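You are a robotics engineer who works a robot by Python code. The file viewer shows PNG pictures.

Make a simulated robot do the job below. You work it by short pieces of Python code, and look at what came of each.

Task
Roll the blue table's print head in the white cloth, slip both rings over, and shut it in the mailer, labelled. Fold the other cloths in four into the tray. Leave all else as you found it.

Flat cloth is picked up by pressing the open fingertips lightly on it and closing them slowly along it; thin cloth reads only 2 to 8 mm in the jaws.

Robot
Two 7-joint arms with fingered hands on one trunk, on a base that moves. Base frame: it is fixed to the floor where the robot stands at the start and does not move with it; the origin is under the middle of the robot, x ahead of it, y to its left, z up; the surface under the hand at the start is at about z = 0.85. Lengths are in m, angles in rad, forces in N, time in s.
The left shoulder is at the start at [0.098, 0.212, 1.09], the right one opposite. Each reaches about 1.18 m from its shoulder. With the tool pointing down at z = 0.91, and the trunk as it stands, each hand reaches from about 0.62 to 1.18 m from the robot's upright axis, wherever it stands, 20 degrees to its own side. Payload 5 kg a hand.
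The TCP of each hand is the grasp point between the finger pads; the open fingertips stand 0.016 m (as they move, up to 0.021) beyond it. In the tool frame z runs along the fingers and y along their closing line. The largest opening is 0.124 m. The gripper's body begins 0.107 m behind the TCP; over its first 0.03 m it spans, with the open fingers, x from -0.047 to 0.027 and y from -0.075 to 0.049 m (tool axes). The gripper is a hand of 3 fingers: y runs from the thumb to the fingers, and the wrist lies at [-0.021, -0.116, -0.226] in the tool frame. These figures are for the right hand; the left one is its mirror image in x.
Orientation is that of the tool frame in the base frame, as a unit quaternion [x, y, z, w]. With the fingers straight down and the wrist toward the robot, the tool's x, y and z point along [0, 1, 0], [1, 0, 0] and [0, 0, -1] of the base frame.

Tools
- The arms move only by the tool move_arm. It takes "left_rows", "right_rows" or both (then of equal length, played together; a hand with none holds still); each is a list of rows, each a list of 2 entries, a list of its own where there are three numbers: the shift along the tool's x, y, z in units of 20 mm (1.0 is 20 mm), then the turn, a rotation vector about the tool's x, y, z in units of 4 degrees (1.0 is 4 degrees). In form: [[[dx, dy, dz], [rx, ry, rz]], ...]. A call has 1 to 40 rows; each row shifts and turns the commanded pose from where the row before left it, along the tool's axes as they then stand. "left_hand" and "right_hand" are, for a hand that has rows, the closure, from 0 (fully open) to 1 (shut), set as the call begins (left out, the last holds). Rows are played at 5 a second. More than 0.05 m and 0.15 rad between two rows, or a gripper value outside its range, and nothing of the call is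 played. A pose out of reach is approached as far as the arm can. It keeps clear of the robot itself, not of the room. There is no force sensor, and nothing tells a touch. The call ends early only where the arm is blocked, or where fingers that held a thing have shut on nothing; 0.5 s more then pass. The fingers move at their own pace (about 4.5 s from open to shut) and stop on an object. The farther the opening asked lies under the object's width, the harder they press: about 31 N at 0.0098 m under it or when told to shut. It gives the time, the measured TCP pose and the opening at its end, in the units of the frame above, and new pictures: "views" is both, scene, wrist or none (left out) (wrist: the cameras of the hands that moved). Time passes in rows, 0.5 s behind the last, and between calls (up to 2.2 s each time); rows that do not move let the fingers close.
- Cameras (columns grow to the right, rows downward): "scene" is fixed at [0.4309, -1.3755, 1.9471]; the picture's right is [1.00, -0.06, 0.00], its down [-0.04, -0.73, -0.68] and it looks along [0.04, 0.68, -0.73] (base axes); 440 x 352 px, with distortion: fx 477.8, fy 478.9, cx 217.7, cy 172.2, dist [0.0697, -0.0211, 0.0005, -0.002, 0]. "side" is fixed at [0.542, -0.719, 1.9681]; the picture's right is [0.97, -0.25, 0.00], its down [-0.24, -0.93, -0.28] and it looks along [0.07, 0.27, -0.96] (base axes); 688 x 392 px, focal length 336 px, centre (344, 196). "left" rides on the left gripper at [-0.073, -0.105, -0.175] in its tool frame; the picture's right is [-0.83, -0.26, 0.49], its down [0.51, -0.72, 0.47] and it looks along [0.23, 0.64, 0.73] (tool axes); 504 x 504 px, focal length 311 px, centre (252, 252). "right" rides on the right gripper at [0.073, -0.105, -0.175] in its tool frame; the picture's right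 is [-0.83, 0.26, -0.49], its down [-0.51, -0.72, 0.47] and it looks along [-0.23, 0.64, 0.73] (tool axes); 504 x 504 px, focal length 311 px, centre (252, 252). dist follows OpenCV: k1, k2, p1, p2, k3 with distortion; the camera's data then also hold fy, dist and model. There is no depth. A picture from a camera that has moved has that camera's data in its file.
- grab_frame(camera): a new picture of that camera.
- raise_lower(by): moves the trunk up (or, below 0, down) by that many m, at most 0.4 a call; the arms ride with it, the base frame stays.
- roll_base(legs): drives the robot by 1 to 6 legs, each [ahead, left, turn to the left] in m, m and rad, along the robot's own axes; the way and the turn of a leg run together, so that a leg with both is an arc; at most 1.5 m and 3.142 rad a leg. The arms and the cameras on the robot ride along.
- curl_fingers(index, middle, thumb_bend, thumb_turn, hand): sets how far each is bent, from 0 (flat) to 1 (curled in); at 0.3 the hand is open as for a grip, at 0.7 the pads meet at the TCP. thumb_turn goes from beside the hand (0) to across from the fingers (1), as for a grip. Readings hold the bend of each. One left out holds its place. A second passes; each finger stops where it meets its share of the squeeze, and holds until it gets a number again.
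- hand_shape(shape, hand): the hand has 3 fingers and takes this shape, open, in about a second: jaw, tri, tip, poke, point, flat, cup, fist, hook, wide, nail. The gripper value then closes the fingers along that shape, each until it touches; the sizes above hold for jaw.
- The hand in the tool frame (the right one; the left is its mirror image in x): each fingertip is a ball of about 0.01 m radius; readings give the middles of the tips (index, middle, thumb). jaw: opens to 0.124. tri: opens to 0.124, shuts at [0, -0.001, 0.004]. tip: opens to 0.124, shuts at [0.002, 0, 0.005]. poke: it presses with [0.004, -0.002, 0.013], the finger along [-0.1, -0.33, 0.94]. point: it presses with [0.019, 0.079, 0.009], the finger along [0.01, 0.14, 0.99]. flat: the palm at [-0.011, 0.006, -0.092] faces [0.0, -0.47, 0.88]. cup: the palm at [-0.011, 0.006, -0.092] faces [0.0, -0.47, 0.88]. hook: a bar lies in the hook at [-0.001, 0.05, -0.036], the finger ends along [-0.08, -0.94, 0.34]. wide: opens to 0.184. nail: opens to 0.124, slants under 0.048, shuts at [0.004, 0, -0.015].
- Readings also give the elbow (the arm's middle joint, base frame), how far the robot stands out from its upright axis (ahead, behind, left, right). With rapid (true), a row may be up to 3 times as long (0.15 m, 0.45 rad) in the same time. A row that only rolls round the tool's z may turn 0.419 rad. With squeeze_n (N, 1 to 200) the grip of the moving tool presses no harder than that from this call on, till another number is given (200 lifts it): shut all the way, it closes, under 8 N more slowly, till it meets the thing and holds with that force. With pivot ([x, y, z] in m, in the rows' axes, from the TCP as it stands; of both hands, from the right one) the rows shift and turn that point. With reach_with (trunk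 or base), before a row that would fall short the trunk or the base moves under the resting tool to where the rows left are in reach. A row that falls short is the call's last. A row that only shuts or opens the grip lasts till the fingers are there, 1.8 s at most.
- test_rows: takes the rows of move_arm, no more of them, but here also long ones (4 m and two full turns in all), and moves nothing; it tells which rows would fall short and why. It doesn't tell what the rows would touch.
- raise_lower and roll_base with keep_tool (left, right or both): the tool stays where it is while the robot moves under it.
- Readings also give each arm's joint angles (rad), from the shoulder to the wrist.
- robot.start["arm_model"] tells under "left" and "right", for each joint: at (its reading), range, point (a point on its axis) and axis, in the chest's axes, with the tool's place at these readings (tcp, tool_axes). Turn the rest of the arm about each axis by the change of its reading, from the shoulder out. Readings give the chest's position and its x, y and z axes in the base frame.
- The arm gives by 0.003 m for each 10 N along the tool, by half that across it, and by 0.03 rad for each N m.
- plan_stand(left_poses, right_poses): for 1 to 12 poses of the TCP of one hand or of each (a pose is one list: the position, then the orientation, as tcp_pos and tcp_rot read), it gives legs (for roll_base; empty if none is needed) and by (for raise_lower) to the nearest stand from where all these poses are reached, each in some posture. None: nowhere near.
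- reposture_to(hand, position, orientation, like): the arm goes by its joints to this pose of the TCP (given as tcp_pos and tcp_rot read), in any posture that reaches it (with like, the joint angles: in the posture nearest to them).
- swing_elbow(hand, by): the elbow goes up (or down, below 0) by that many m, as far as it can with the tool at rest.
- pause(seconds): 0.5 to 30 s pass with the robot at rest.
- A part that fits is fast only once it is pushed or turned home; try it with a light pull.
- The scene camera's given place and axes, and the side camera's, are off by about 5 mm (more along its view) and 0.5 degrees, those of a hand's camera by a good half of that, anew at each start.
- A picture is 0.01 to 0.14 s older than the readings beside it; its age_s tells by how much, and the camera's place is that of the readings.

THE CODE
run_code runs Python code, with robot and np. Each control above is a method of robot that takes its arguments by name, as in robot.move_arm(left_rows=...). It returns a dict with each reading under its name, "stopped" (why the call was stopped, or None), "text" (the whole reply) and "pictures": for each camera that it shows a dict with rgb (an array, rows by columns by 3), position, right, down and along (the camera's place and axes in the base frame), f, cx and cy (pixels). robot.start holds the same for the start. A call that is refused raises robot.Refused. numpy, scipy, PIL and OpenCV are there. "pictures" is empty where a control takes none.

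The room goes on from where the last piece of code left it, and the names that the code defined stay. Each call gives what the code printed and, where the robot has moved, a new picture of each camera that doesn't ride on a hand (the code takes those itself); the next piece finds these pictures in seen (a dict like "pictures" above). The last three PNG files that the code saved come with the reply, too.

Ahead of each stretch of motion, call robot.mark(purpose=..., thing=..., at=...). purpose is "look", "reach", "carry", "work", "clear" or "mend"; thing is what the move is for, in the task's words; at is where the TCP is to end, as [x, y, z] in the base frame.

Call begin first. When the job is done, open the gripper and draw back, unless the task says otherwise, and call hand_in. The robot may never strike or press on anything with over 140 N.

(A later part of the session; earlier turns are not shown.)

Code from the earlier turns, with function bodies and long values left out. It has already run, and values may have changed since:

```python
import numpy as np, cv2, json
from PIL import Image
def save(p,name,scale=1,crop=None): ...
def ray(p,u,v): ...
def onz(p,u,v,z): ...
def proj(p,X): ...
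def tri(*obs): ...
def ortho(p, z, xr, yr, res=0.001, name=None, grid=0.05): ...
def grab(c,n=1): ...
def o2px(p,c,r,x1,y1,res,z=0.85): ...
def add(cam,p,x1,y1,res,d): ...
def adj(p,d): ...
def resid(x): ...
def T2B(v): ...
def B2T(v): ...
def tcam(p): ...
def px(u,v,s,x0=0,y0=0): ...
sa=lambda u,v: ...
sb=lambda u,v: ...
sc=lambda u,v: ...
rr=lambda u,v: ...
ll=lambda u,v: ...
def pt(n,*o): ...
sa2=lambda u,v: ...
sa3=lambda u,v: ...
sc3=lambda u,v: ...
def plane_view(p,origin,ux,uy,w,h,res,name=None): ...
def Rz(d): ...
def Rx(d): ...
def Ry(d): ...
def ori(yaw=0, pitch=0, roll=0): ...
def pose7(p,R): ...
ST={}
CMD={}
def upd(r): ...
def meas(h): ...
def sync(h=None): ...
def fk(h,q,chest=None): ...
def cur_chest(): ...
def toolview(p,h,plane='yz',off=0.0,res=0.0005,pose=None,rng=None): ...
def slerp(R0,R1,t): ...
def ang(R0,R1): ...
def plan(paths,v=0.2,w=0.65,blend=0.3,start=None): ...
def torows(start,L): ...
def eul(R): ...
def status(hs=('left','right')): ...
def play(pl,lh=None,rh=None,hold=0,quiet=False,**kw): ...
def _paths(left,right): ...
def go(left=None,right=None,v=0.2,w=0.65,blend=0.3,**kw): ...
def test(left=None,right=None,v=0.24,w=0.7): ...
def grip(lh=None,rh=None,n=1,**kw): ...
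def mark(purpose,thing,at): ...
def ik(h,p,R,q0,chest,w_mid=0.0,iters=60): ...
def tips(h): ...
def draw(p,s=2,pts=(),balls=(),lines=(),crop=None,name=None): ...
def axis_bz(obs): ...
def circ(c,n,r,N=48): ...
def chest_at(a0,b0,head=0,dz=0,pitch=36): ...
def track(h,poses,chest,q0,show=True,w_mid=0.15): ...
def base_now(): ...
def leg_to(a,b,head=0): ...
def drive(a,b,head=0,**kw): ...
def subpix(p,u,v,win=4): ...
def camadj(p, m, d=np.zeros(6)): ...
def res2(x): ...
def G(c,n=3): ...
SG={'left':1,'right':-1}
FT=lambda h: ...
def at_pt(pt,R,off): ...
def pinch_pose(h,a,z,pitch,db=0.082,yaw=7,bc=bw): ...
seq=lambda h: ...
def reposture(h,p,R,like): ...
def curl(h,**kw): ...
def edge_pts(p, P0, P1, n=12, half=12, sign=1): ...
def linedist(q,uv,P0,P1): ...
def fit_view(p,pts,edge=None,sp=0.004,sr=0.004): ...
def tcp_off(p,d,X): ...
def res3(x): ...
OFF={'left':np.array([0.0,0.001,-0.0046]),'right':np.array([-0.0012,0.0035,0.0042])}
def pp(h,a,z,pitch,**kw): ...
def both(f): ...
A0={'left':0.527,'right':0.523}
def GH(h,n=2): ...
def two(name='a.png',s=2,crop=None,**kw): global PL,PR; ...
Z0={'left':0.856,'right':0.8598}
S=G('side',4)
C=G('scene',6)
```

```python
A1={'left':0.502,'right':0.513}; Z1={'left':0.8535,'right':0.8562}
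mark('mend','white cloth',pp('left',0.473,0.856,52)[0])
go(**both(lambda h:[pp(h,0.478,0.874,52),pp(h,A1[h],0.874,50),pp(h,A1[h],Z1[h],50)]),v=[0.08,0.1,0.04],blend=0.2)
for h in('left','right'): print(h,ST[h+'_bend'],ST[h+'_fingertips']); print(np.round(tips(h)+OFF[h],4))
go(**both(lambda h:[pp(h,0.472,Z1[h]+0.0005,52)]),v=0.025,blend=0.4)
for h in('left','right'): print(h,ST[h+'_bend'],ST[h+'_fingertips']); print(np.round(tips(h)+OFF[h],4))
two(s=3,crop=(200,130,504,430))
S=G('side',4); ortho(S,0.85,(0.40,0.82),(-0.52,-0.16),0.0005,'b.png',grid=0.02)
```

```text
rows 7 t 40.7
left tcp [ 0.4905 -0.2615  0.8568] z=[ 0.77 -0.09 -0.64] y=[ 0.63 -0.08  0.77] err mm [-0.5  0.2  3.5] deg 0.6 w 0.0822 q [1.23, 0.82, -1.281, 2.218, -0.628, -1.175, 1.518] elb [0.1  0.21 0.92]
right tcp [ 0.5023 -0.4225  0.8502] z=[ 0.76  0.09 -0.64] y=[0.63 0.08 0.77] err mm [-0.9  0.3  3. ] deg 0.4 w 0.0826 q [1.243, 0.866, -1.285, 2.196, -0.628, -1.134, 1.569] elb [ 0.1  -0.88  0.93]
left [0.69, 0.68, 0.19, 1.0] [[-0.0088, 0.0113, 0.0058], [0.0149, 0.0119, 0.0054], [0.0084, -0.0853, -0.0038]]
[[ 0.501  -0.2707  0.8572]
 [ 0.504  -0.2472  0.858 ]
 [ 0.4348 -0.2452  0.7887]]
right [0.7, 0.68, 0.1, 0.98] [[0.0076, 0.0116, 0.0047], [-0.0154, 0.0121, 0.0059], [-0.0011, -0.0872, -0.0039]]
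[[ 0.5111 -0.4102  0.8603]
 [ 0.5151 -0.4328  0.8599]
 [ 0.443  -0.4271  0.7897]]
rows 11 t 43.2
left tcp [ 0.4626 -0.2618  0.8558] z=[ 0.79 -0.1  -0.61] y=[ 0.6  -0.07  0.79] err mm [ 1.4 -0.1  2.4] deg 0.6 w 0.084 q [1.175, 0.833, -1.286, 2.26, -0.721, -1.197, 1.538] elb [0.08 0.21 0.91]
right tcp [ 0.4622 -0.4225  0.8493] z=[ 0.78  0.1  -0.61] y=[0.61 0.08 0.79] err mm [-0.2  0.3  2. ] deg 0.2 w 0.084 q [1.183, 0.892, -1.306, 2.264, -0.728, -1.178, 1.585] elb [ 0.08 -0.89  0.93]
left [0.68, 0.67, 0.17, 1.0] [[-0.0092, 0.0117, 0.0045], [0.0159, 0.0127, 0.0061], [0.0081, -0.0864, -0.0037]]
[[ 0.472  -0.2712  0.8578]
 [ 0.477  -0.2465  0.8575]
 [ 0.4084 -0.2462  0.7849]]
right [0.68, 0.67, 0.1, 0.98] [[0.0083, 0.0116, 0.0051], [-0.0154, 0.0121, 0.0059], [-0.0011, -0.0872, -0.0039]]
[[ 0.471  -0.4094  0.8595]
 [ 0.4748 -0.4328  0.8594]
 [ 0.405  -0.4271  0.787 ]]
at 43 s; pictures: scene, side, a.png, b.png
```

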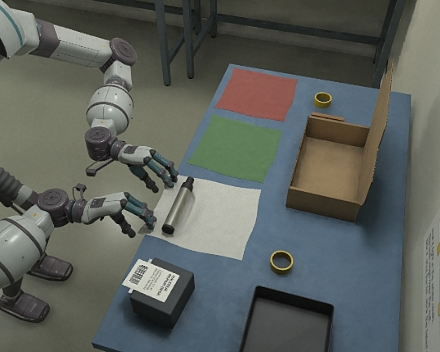

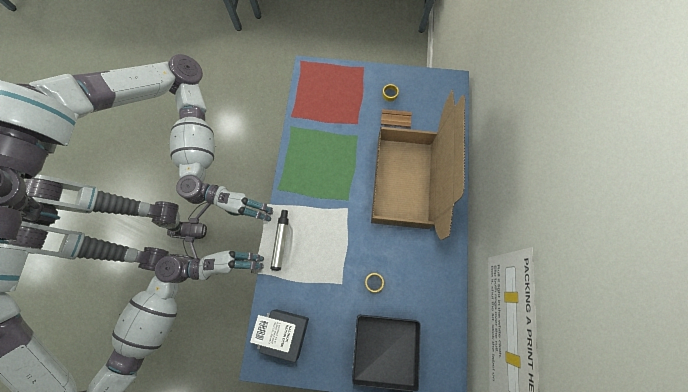

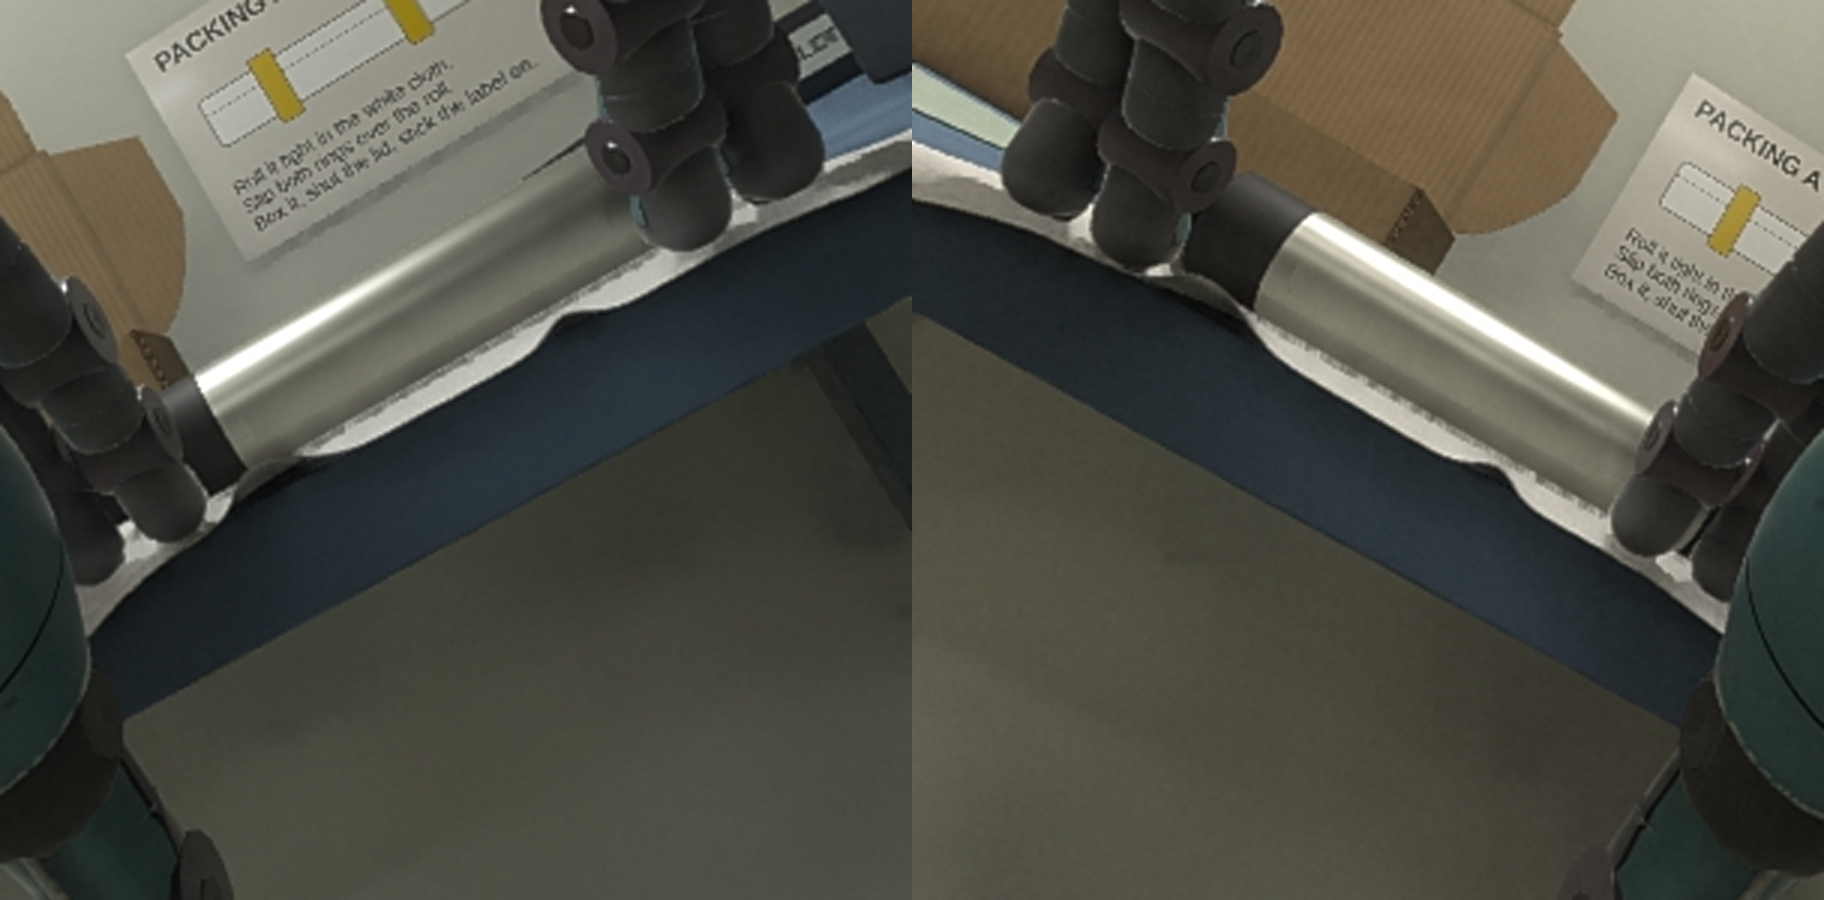

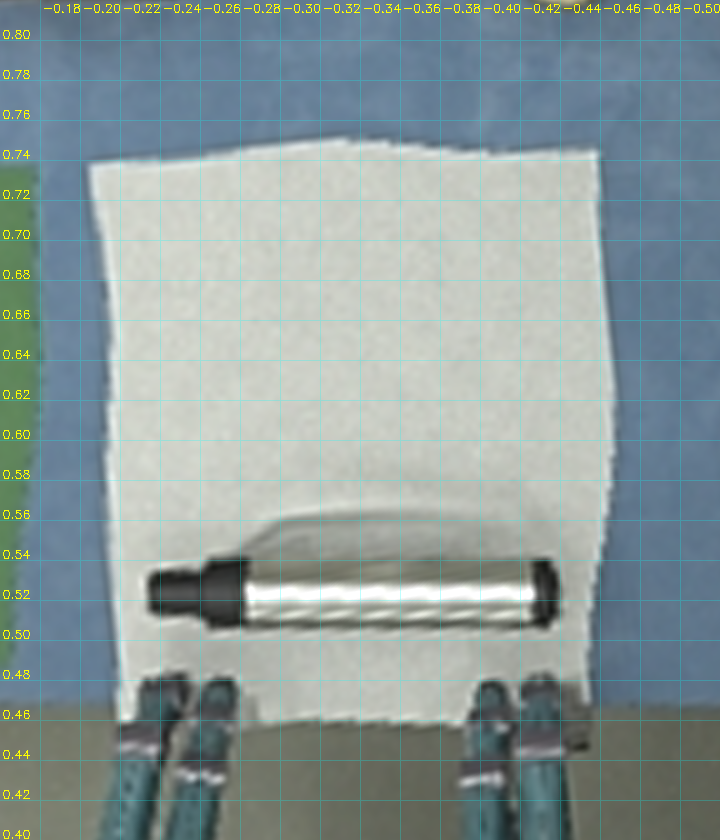

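```python
mark('reach','white cloth',pp('left',0.467,0.856,52)[0])
go(**both(lambda h:[pp(h,0.466,Z1[h]+0.0008,52)]),v=0.025,blend=0)
curl('left',thumb_bend=0.78); curl('right',thumb_bend=0.78)
r=robot.pause(seconds=0.5); upd(r)
for h in('left','right'): print(h,ST[h+'_bend'],ST[h+'_fingertips'],ST[h+'_width']); print(np.round(tips(h)+OFF[h],4))
status()
two(s=3,crop=(200,130,504,430))
```

```text
rows 2 t 44.1
left tcp [ 0.4569 -0.262   0.8562] z=[ 0.79 -0.1  -0.61] y=[ 0.61 -0.07  0.79] err mm [ 1.7 -0.3  2.5] deg 0.5 w 0.084 q [1.168, 0.836, -1.286, 2.274, -0.726, -1.206, 1.532] elb [0.08 0.21 0.91]
right tcp [ 0.4559 -0.4222  0.8495] z=[ 0.78  0.1  -0.61] y=[0.61 0.08 0.79] err mm [-0.5  0.6  1.9] deg 0.2 w 0.0828 q [1.189, 0.897, -1.319, 2.278, -0.731, -1.192, 1.588] elb [ 0.07 -0.89  0.93]
left curl None [0.67, 0.67, 0.73, 1.0] [[-0.0084, 0.0129, 0.0061], [0.015, 0.0133, 0.0058], [-0.0037, -0.0051, 0.0013]] 0.0042
right curl None [0.65, 0.67, 0.75, 0.99] [[0.0079, 0.0147, 0.0054], [-0.0154, 0.0121, 0.0059], [0.01, -0.0027, 0.0003]] 0.0036
left [0.65, 0.67, 0.73, 1.0] [[-0.0093, 0.015, 0.0056], [0.0158, 0.0133, 0.006], [-0.0033, -0.0013, -0.0003]] 0.0036
[[ 0.4691 -0.2718  0.8599]
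 [ 0.4715 -0.2468  0.8582]
 [ 0.4553 -0.2641  0.8506]]
right [0.64, 0.67, 0.73, 0.99] [[0.0077, 0.0157, 0.0058], [-0.0154, 0.0121, 0.0059], [0.01, -0.0015, 0.0002]] 0.0038
[[ 0.4677 -0.4092  0.8624]
 [ 0.4684 -0.4324  0.8596]
 [ 0.4525 -0.4088  0.8523]]
left tcp [ 0.4567 -0.2619  0.856 ] z=[ 0.79 -0.1  -0.61] y=[ 0.61 -0.07  0.79] err mm [ 1.6 -0.2  2.3] deg 0.4 w 0.0036 q [1.168, 0.836, -1.288, 2.274, -0.726, -1.206, 1.531] elb [0.08 0.21 0.91]
right tcp [ 0.4557 -0.4221  0.8494] z=[ 0.78  0.1  -0.61] y=[0.61 0.08 0.79] err mm [-0.7  0.7  1.8] deg 0.2 w 0.0038 q [1.189, 0.897, -1.319, 2.278, -0.73, -1.192, 1.587] elb [ 0.07 -0.89  0.93]
at 48 s; pictures: scene, side, a.png
```

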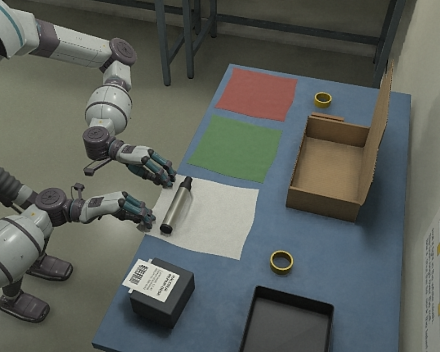

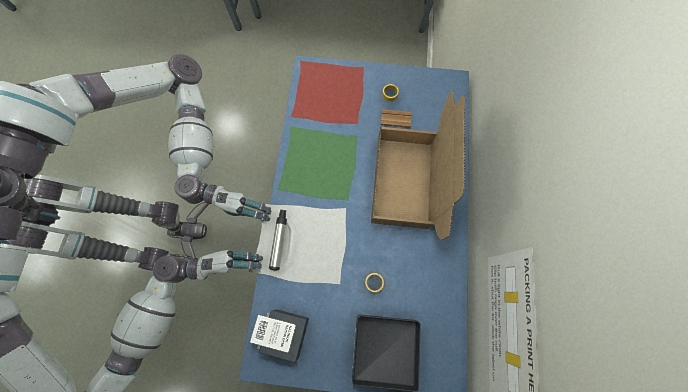

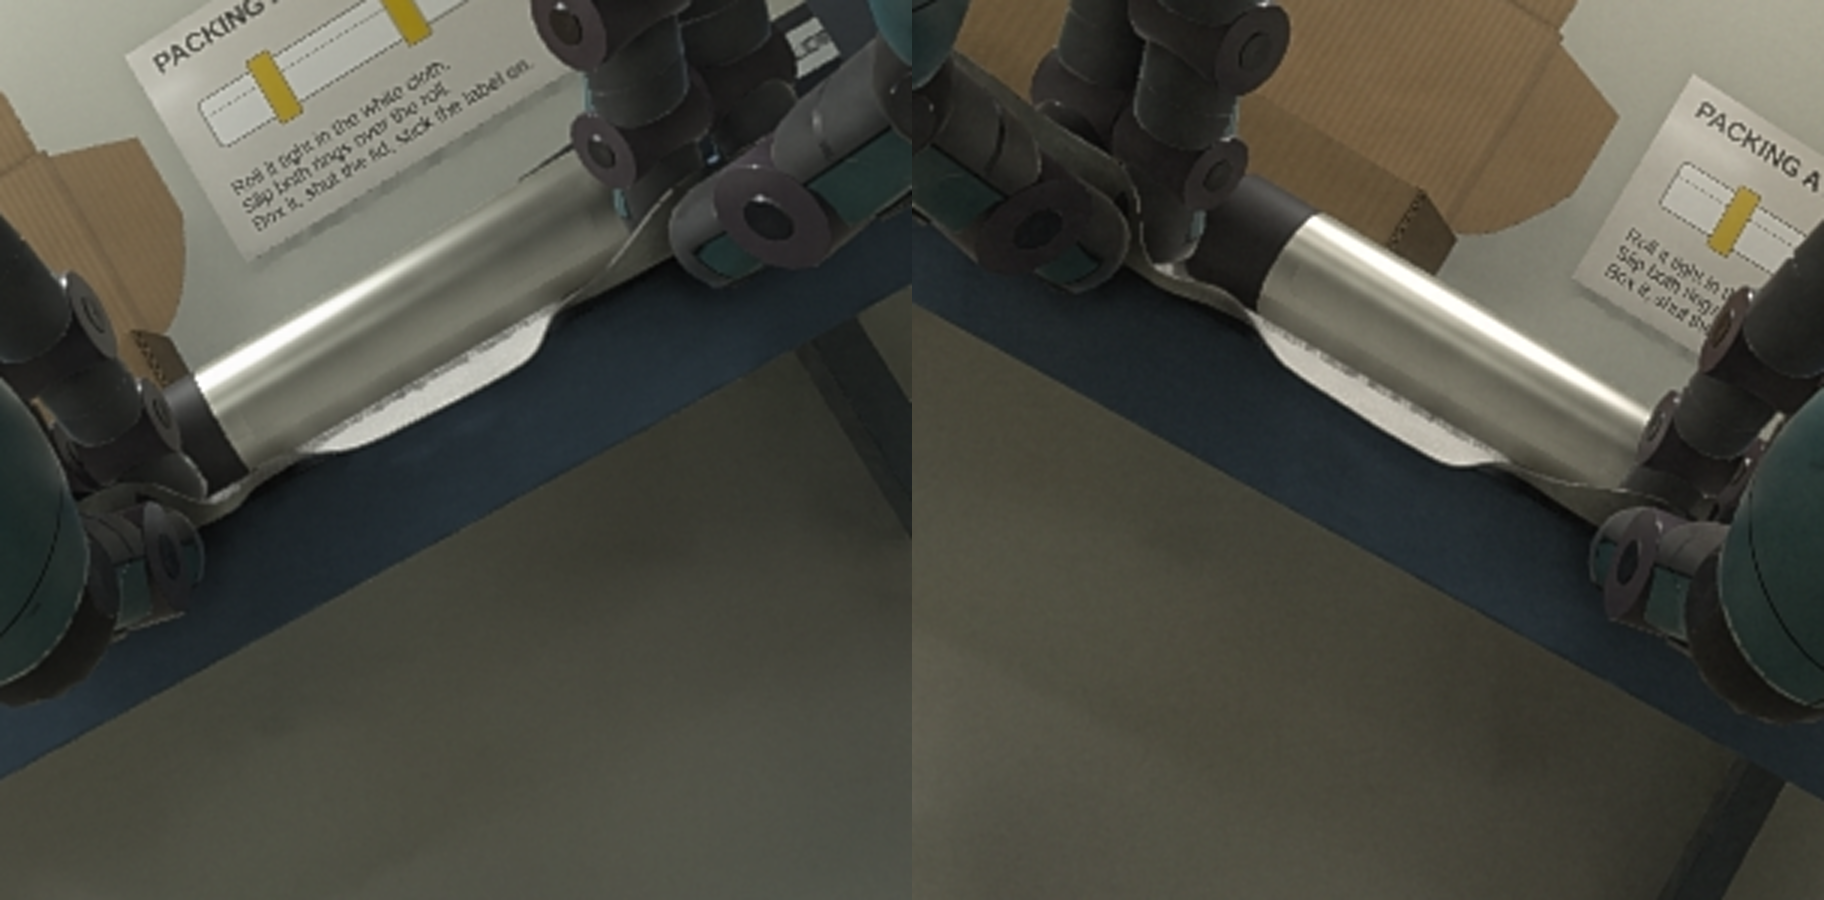

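```python
PIN={'left':np.array([-0.0063,0.007,0.003]),'right':np.array([0.009,0.007,0.003])}
BP={'left':-0.268,'right':-0.409}
def pn(h,a,z,pitch,lean=0,yaw=7,b=None):
    p,R=at_pt([a,BP[h] if b is None else b,z],ori(-SG[h]*yaw,pitch,-SG[h]*lean),PIN[h]); return p-OFF[h],R
for h in BP: p,R=CMD[h]; print(np.round(p+R@PIN[h]+OFF[h],4))
path=lambda h:[pn(h,0.461,0.868,50),pn(h,0.474,0.888,42,2),pn(h,0.494,0.903,32,5),pn(h,0.5165,0.914,20,9)]
path2=lambda h:[pn(h,0.542,0.917,10,11),pn(h,0.564,0.911,0,13),pn(h,0.574,0.891,-18,15)]
test(**both(lambda h:path(h)+path2(h)))
mark('work','white cloth',pn('left',0.574,0.891,-18,15)[0])
go(**both(path),v=0.05,w=0.4)
two(s=3,crop=(130,130,434,430))
C=G('scene',4); save(C,'c.png',8,(120,150,270,270))
```

```text
[ 0.461  -0.2678  0.8528]
[ 0.4607 -0.4096  0.8555]
test(10 rows, step 1): every row is in reach
left fingertips at the last pose, as now bent (base frame): [[0.449, -0.459, 0.892], [0.457, -0.436, 0.886], [0.44, -0.447, 0.901]]
right fingertips at the last pose, as now bent (base frame): [[0.402, -0.588, 0.88], [0.391, -0.61, 0.877], [0.389, -0.585, 0.893]]
rows 11 t 51.6
left tcp [ 0.5105 -0.2618  0.9185] z=[ 0.32 -0.2  -0.93] y=[ 0.93 -0.11  0.35] err mm [ 0.4 -0.3  0.4] deg 0.5 w 0.0036 q [1.525, 0.848, -1.14, 2.21, 0.396, -1.196, 1.236] elb [0.16 0.22 1.01]
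right tcp [ 0.5112 -0.4225  0.9098] z=[ 0.32  0.19 -0.93] y=[0.93 0.12 0.34] err mm [-0.5  0.2  0.9] deg 0.2 w 0.0036 q [1.567, 0.915, -1.203, 2.21, 0.408, -1.136, 1.264] elb [ 0.15 -0.9   1.03]
at 52 s; pictures: scene, side, a.png, c.png
```

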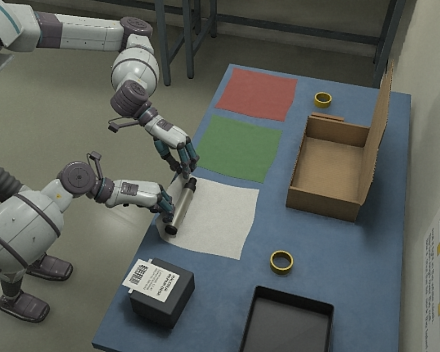

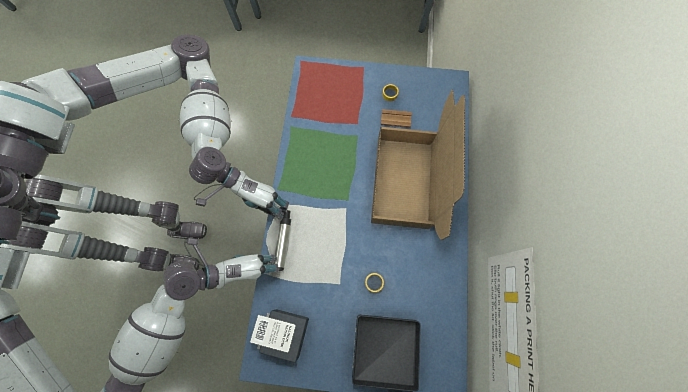

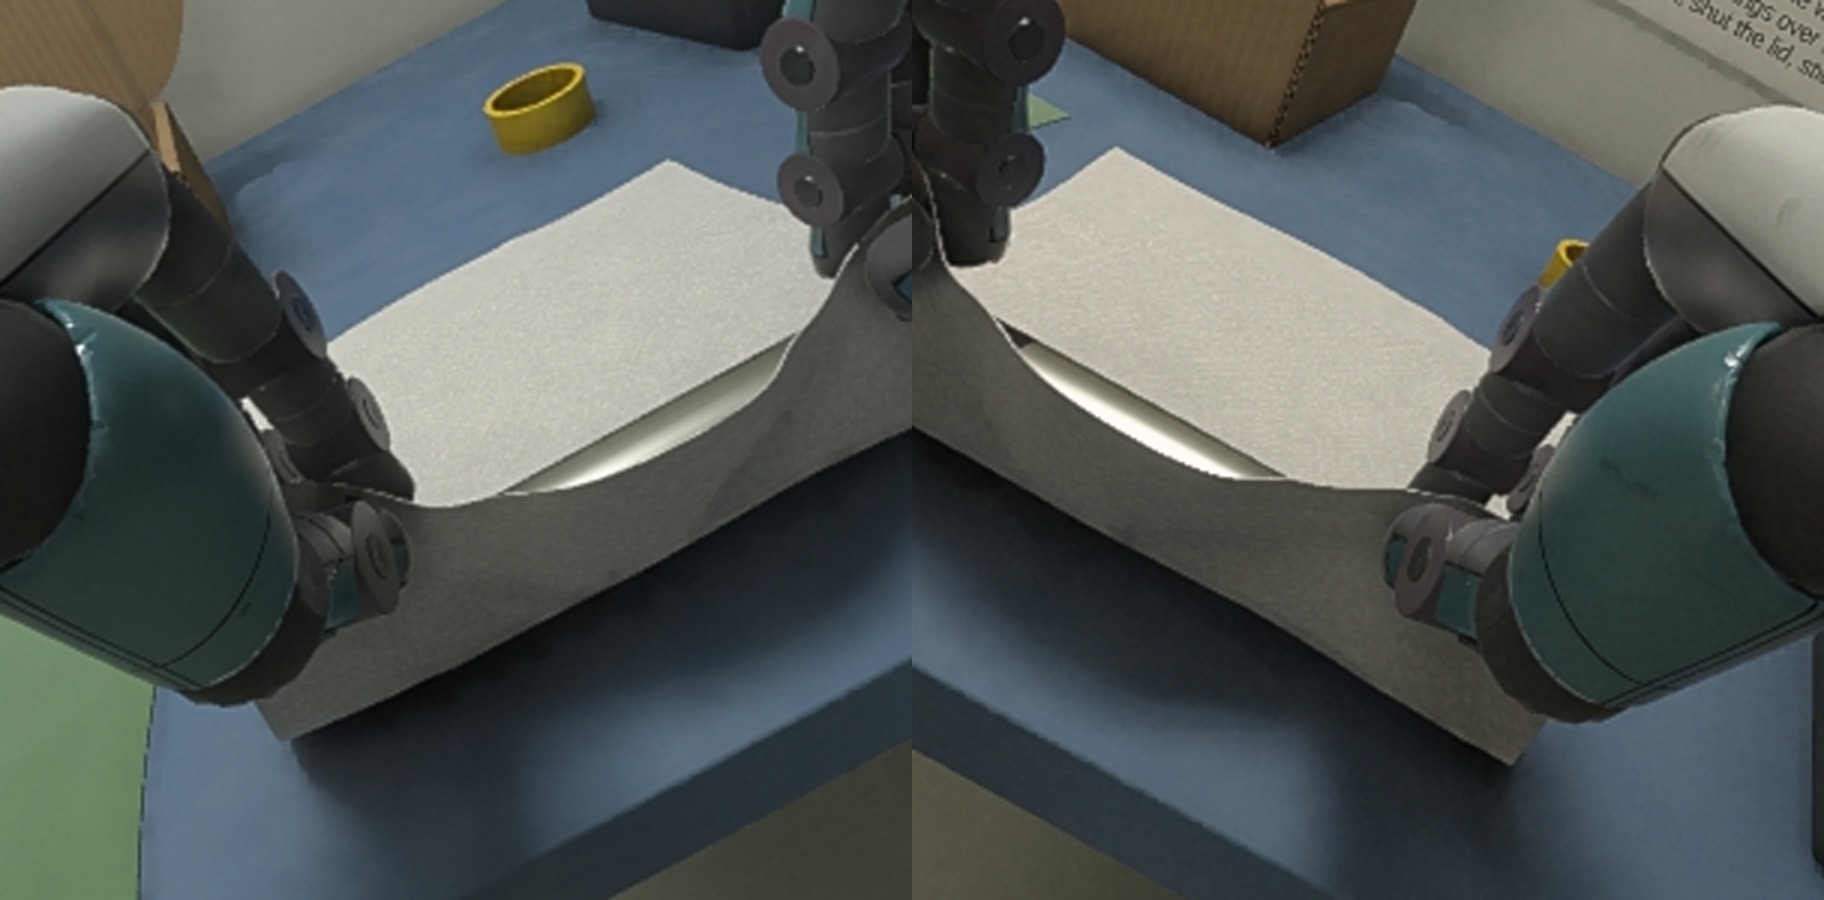

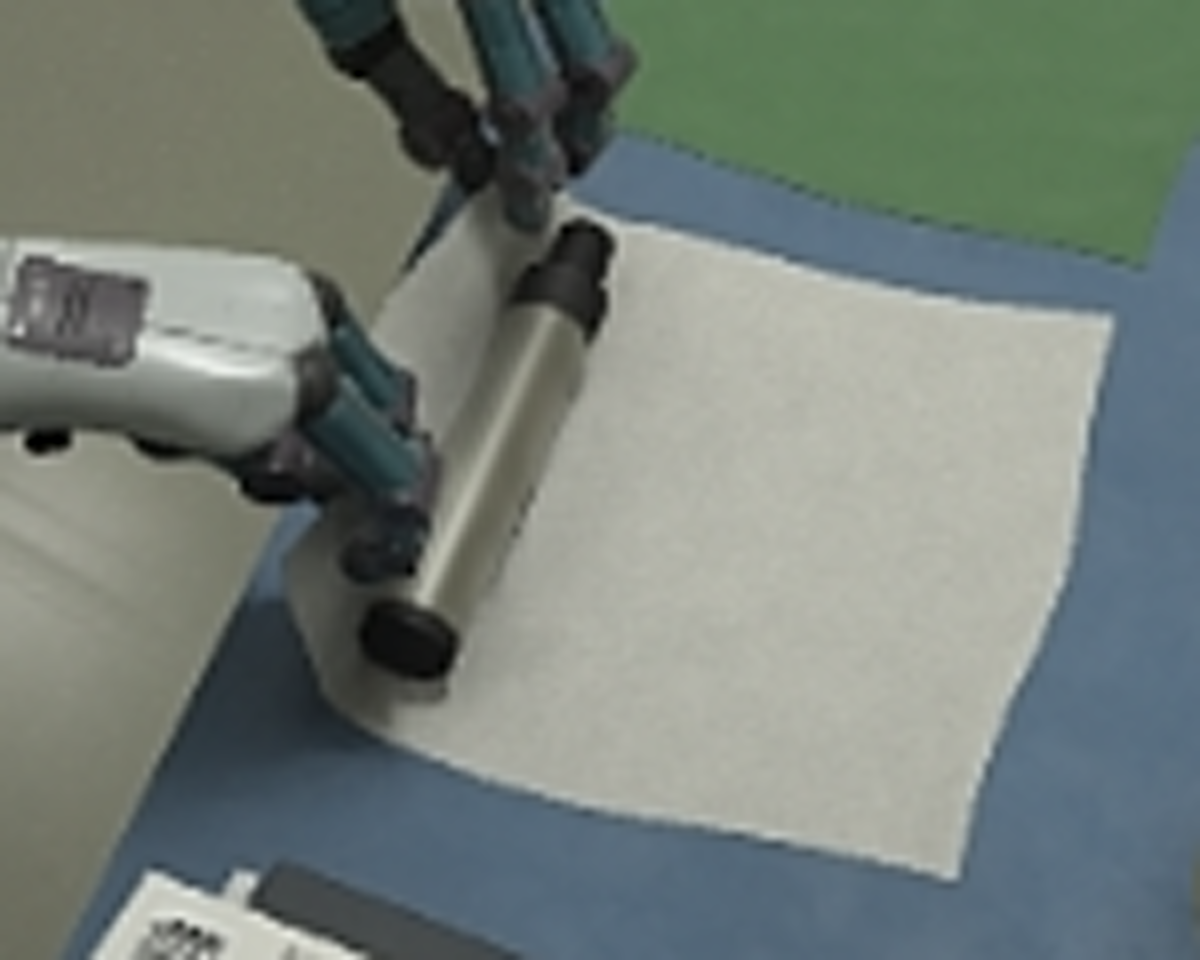

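```python
BP={'left':-0.2645,'right':-0.4125}
path2=lambda h:[pn(h,0.542,0.917,10,11),pn(h,0.564,0.911,0,13),pn(h,0.575,0.895,-15,15)]
go(**both(path2),v=0.05,w=0.4)
two(s=3,crop=(130,130,434,430))
C=G('scene',4); save(C,'c.png',8,(120,150,270,270))
S=G('side',4); ortho(S,0.868,(0.44,0.78),(-0.52,-0.16),0.0005,'b.png',grid=0.02)
```

```text
rows 10 t 54.2
left tcp [ 0.5695 -0.2582  0.9035] z=[-0.28 -0.23 -0.93] y=[ 0.96 -0.12 -0.26] err mm [ 0.1 -0.3  0.9] deg 0.3 w 0.0036 q [1.723, 0.679, -1.131, 1.717, 1.154, -1.363, 0.93] elb [0.24 0.16 1.05]
right tcp [ 0.5701 -0.4259  0.894 ] z=[-0.28  0.23 -0.93] y=[ 0.96  0.11 -0.26] err mm [-0.7  0.3  0.8] deg 0.2 w 0.0036 q [1.752, 0.733, -1.194, 1.721, 1.192, -1.306, 0.922] elb [ 0.23 -0.84  1.06]
at 54 s; pictures: scene, side, a.png, c.png, b.png
```

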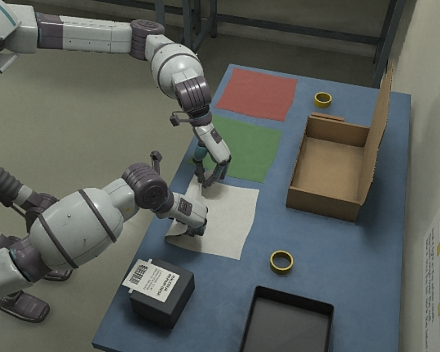

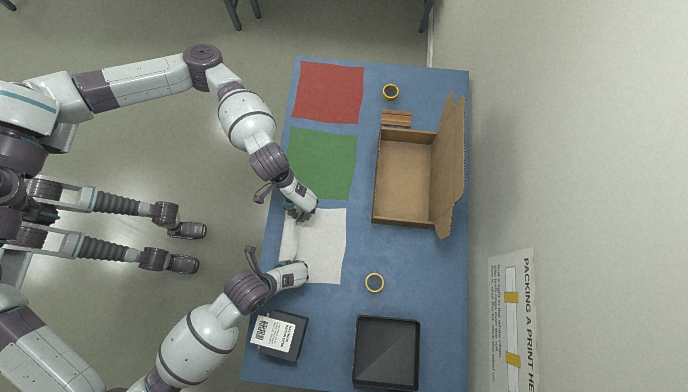

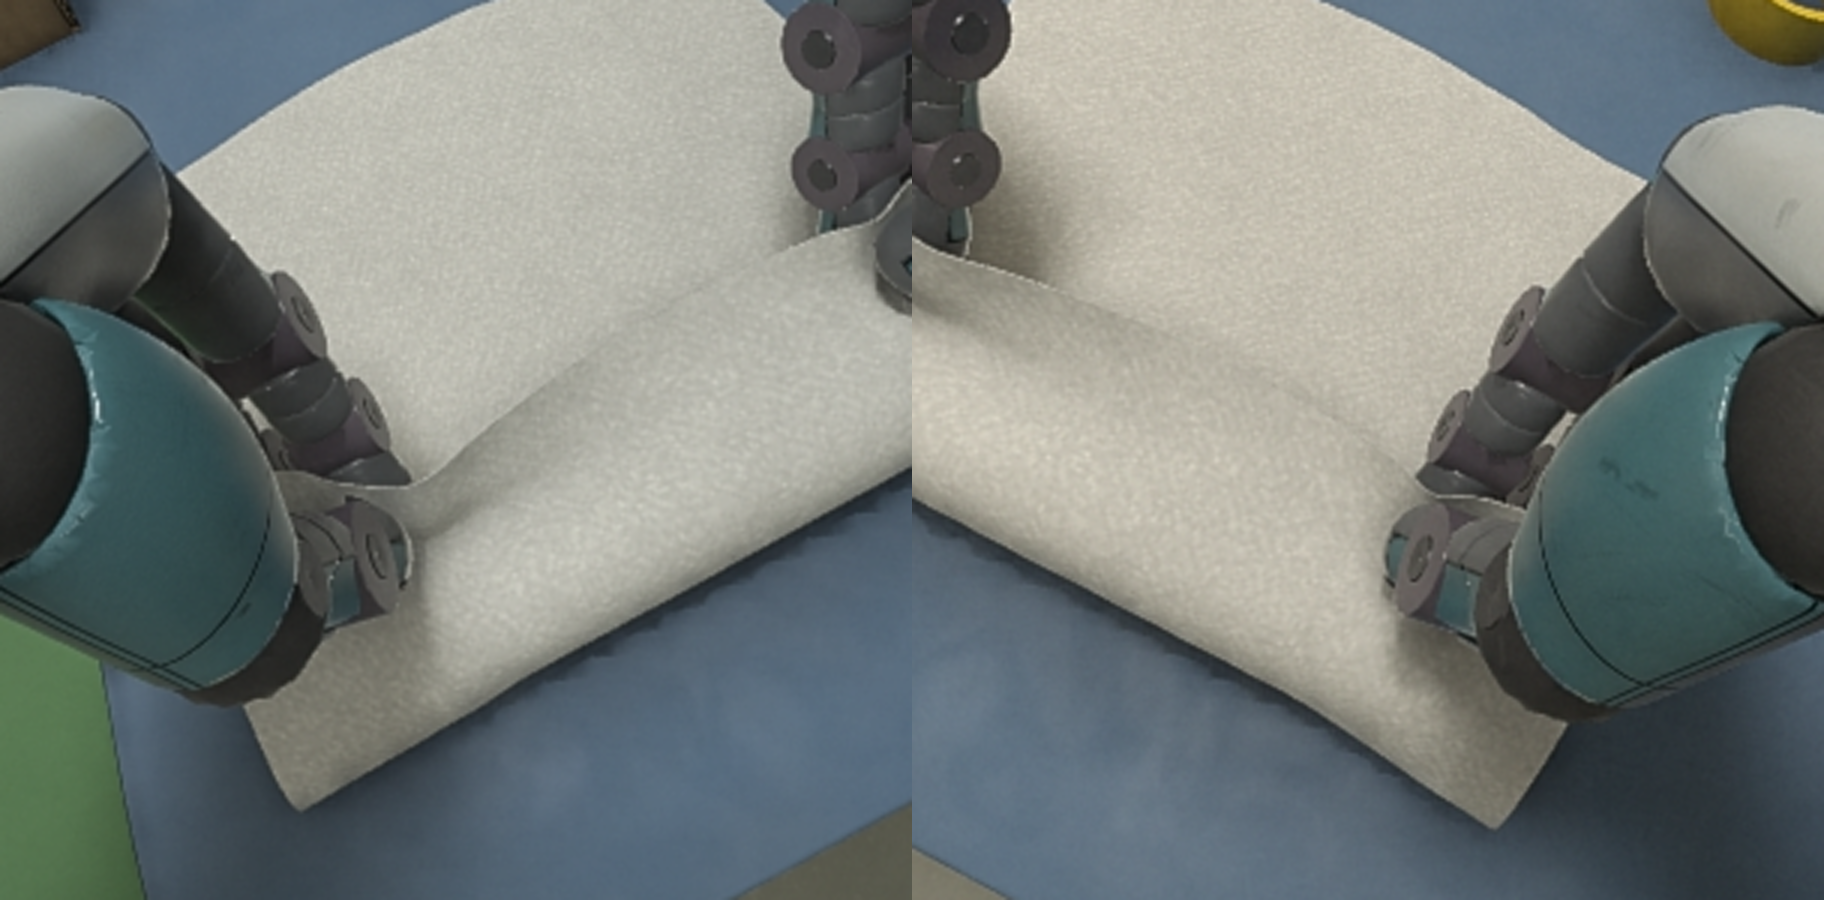

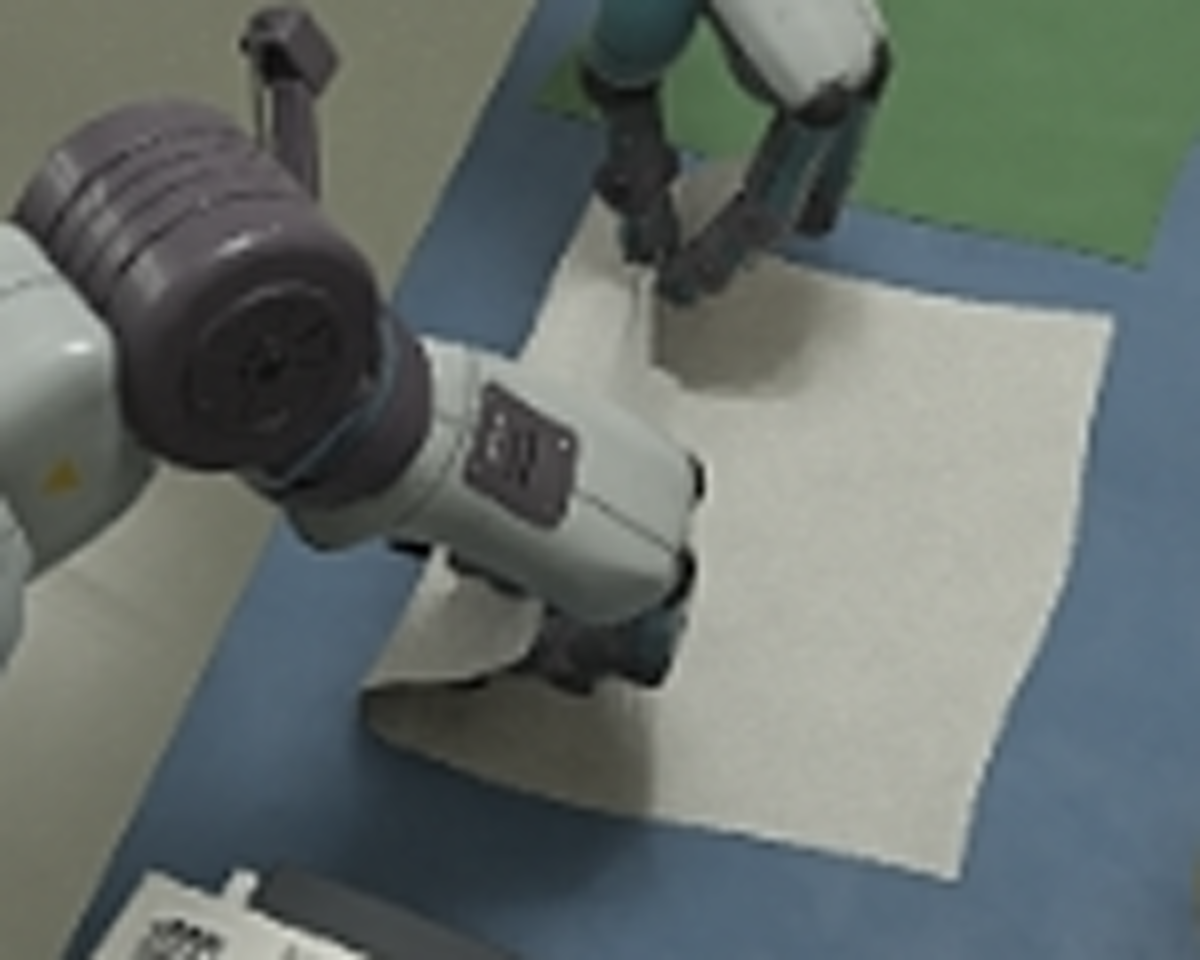

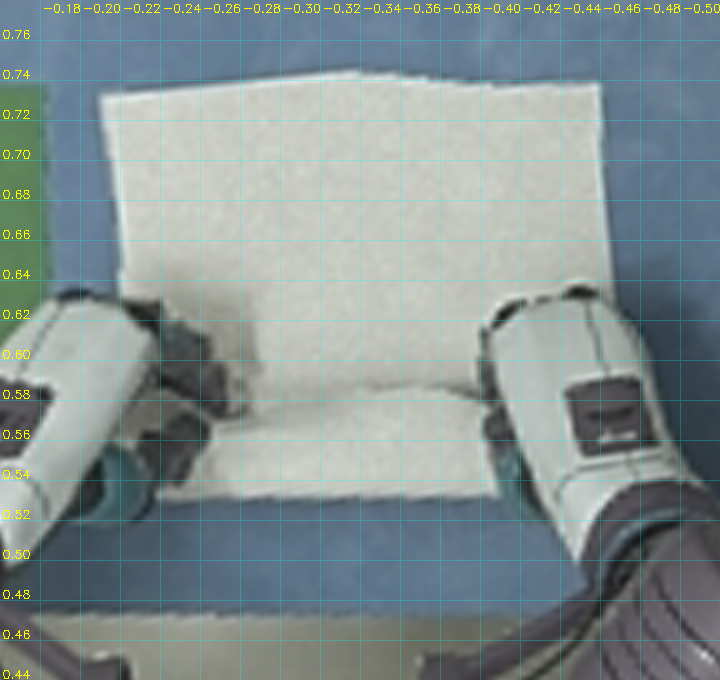

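```python
go(**both(lambda h:[pn(h,0.585,0.890,-18,15)]),v=0.04,blend=0)
mark('clear','white cloth',pn('left',0.59,0.94,-5,15)[0])
curl('left',index=0.5,middle=0.5,thumb_bend=0.69); curl('right',index=0.5,middle=0.5,thumb_bend=0.69)
go(left=[pn('left',0.592,0.915,-15,15),pn('left',0.595,0.945,0,12,yaw=20,b=-0.26)],right=[pn('right',0.592,0.915,-15,15),pn('right',0.56,0.95,10,10,b=-0.41)],v=0.1)
two(s=3,crop=(130,130,434,430))
C=G('scene',4); save(C,'c.png',8,(120,150,270,270))
S=G('side',4); ortho(S,0.868,(0.44,0.78),(-0.52,-0.16),0.0005,'b.png',grid=0.02)
```

```text
rows 2 t 55.3
left tcp [ 0.5798 -0.2584  0.8988] z=[-0.33 -0.22 -0.92] y=[ 0.94 -0.12 -0.31] err mm [ 0.2 -0.5  0.8] deg 0.2 w 0.0036 q [1.733, 0.646, -1.133, 1.644, 1.194, -1.391, 0.895] elb [0.25 0.14 1.05]
right tcp [ 0.5801 -0.4259  0.8892] z=[-0.33  0.22 -0.92] y=[ 0.94  0.12 -0.31] err mm [-0.8  0.3  0.7] deg 0.2 w 0.0036 q [1.763, 0.698, -1.194, 1.644, 1.237, -1.337, 0.881] elb [ 0.24 -0.82  1.06]
left curl None [0.5, 0.5, 0.69, 1.0] [[-0.0078, 0.0399, 0.0053], [0.0148, 0.0396, 0.0049], [-0.0033, -0.0133, 0.0039]] 0.0384
right curl None [0.5, 0.5, 0.68, 1.0] [[0.0094, 0.041, 0.0043], [-0.0161, 0.0397, 0.0043], [0.0032, -0.0163, 0.0046]] 0.0412
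rows 7 t 60.2
left tcp [ 0.5917 -0.2524  0.9516] z=[-0.07 -0.2  -0.98] y=[ 0.94 -0.34  0.  ] err mm [ 0.9 -0.2  0.4] deg 0.2 w 0.039 q [1.735, 0.735, -1.096, 1.78, 1.115, -1.19, 0.682] elb [0.23 0.18 1.06]
right tcp [ 0.5547 -0.4226  0.9464] z=[ 0.15  0.19 -0.97] y=[0.98 0.12 0.18] err mm [-0.6  1.1  0.4] deg 0.2 w 0.0392 q [1.717, 0.848, -1.185, 2.04, 0.752, -1.183, 1.112] elb [ 0.19 -0.88  1.07]
at 60 s; pictures: scene, side, a.png, c.png, b.png
```

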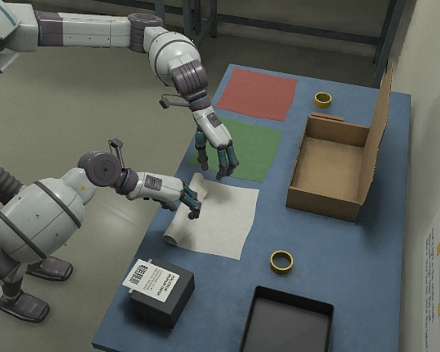

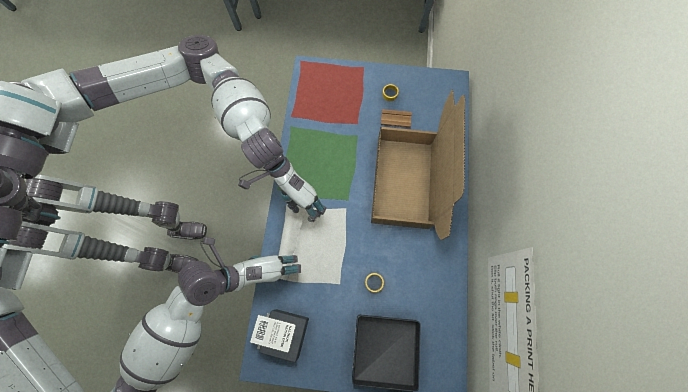

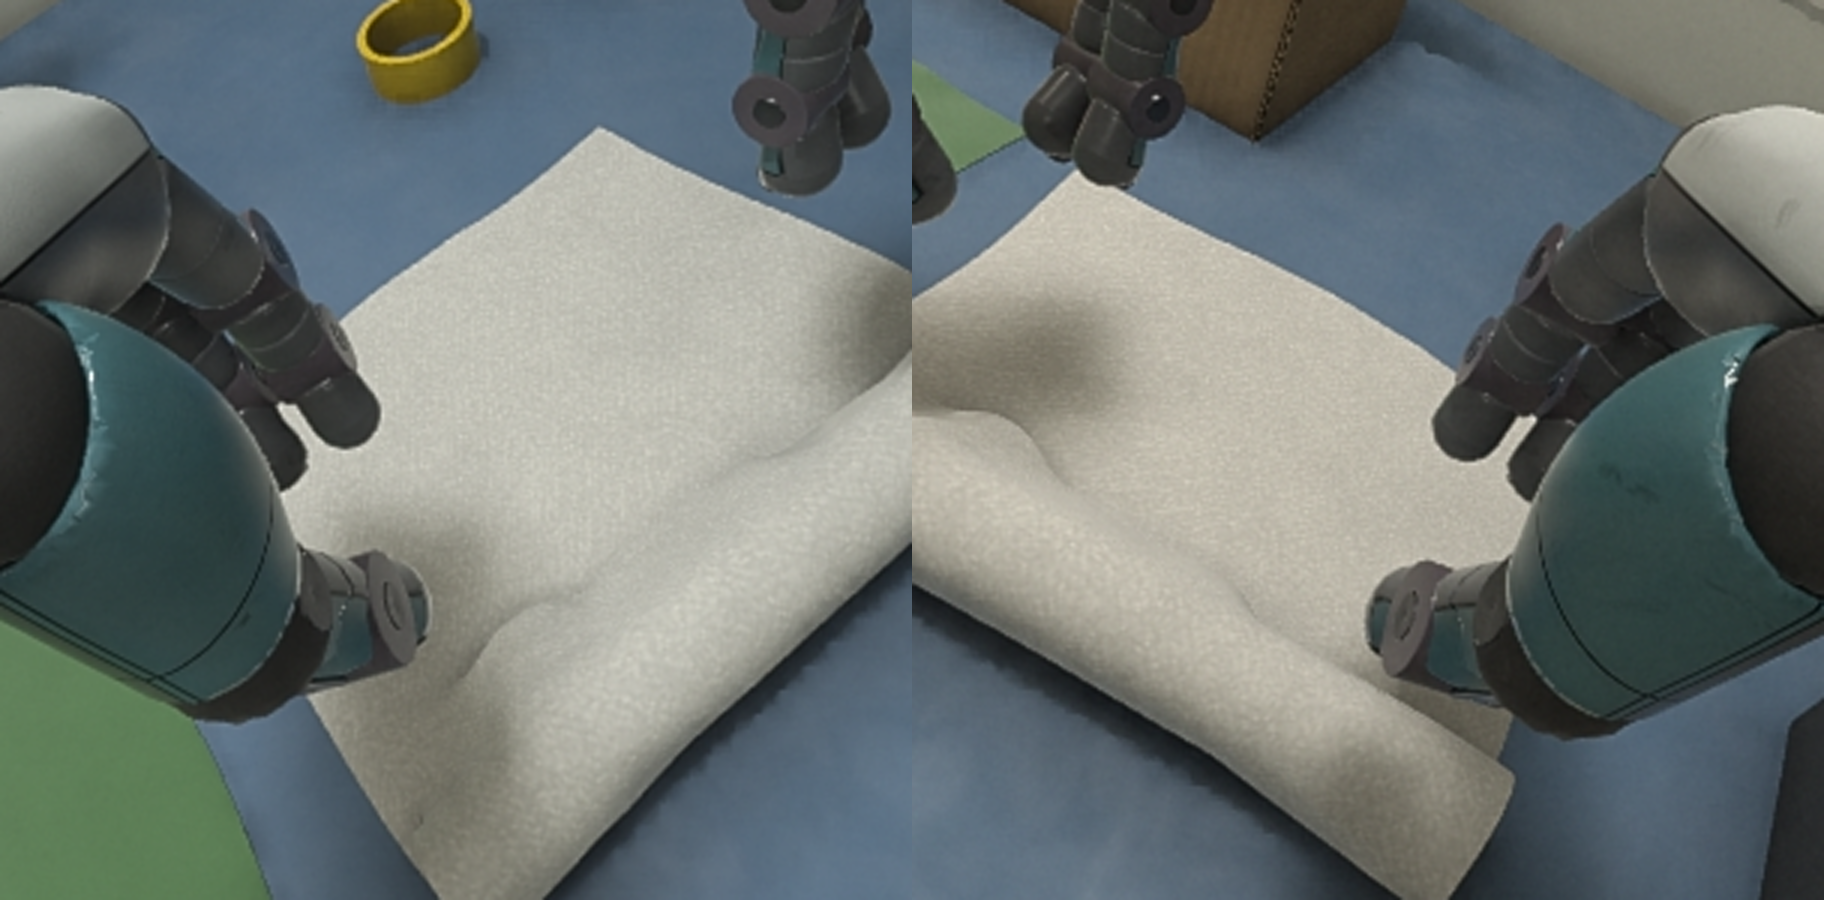

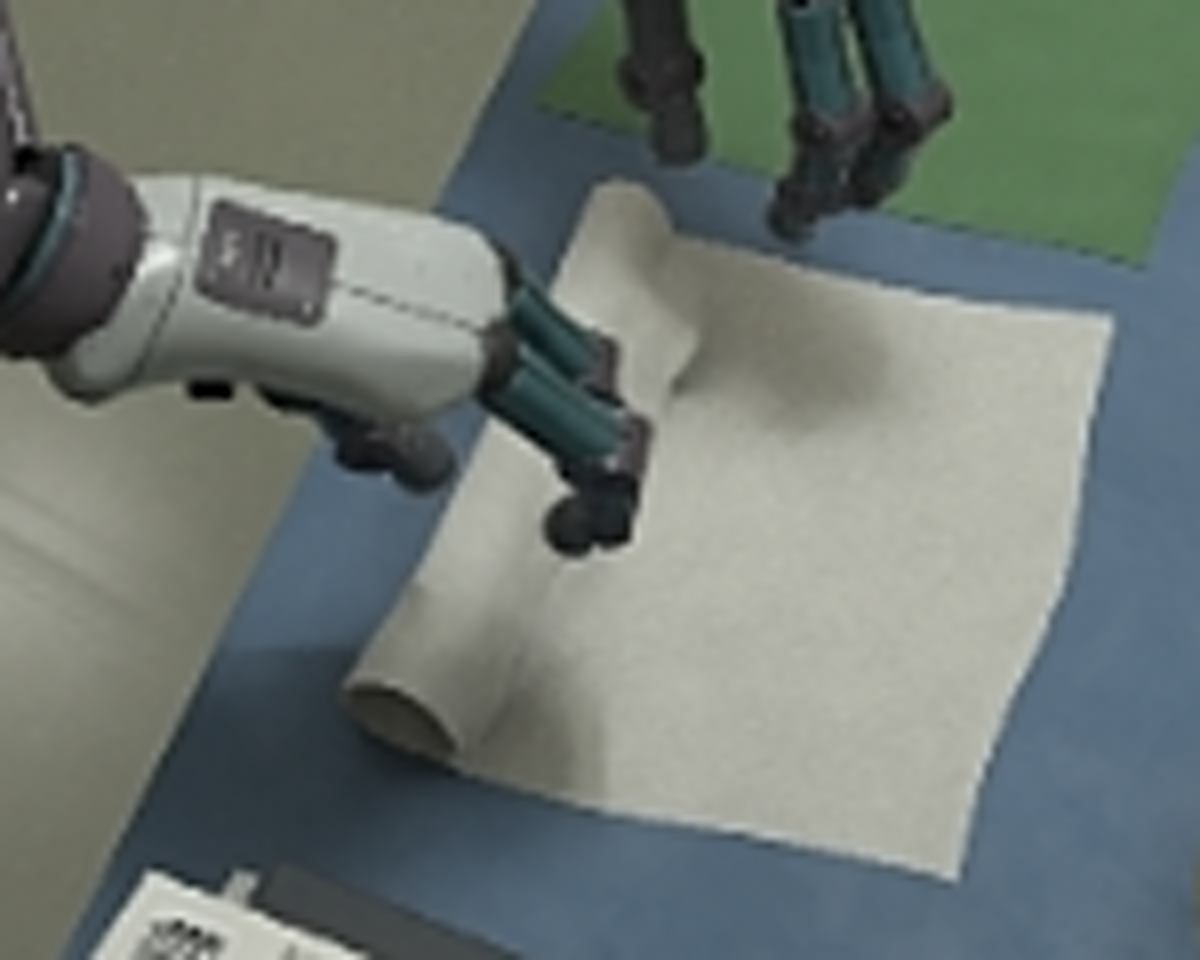

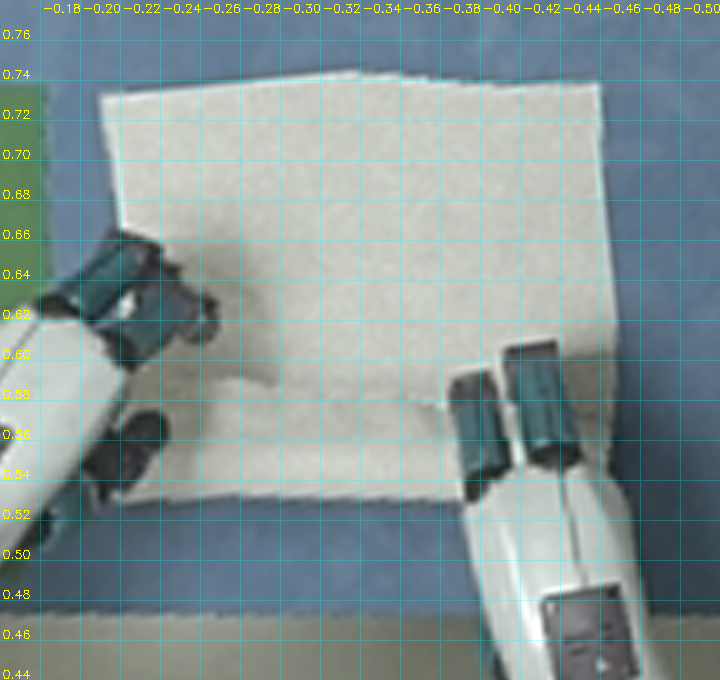

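```python
def shape(h,s):
    r=robot.hand_shape(shape=s,hand=h); upd(r); print(h,s,r['stopped'],ST[h+'_bend'],ST[h+'_fingertips'],ST[h+'_width']); return r
mark('reach','white cloth',[0.45,-0.338,0.86])
shape('right','flat')
C=G('scene',6); S=G('side',6)
p,R=meas('right'); pose=(p+OFF['right'],R)
Image.fromarray(np.hstack([toolview(C,'right',pose=pose,rng=(-0.16,0.18,-0.26,0.04)),toolview(S,'right','xy',-0.07,pose=pose,rng=(-0.16,0.18,-0.15,0.15))])).save('a.png')
save(G('right'),'b.png',2); save(G('left'),'c.png',2)
```

```text
right flat None [0.02, 0.04, 0.32, 0.11] [[0.0155, 0.1152, -0.0271], [-0.0148, 0.124, -0.0156], [0.0581, 0.0651, -0.0575]] 0.119
at 61 s; pictures: scene, side, a.png, b.png, c.png
```

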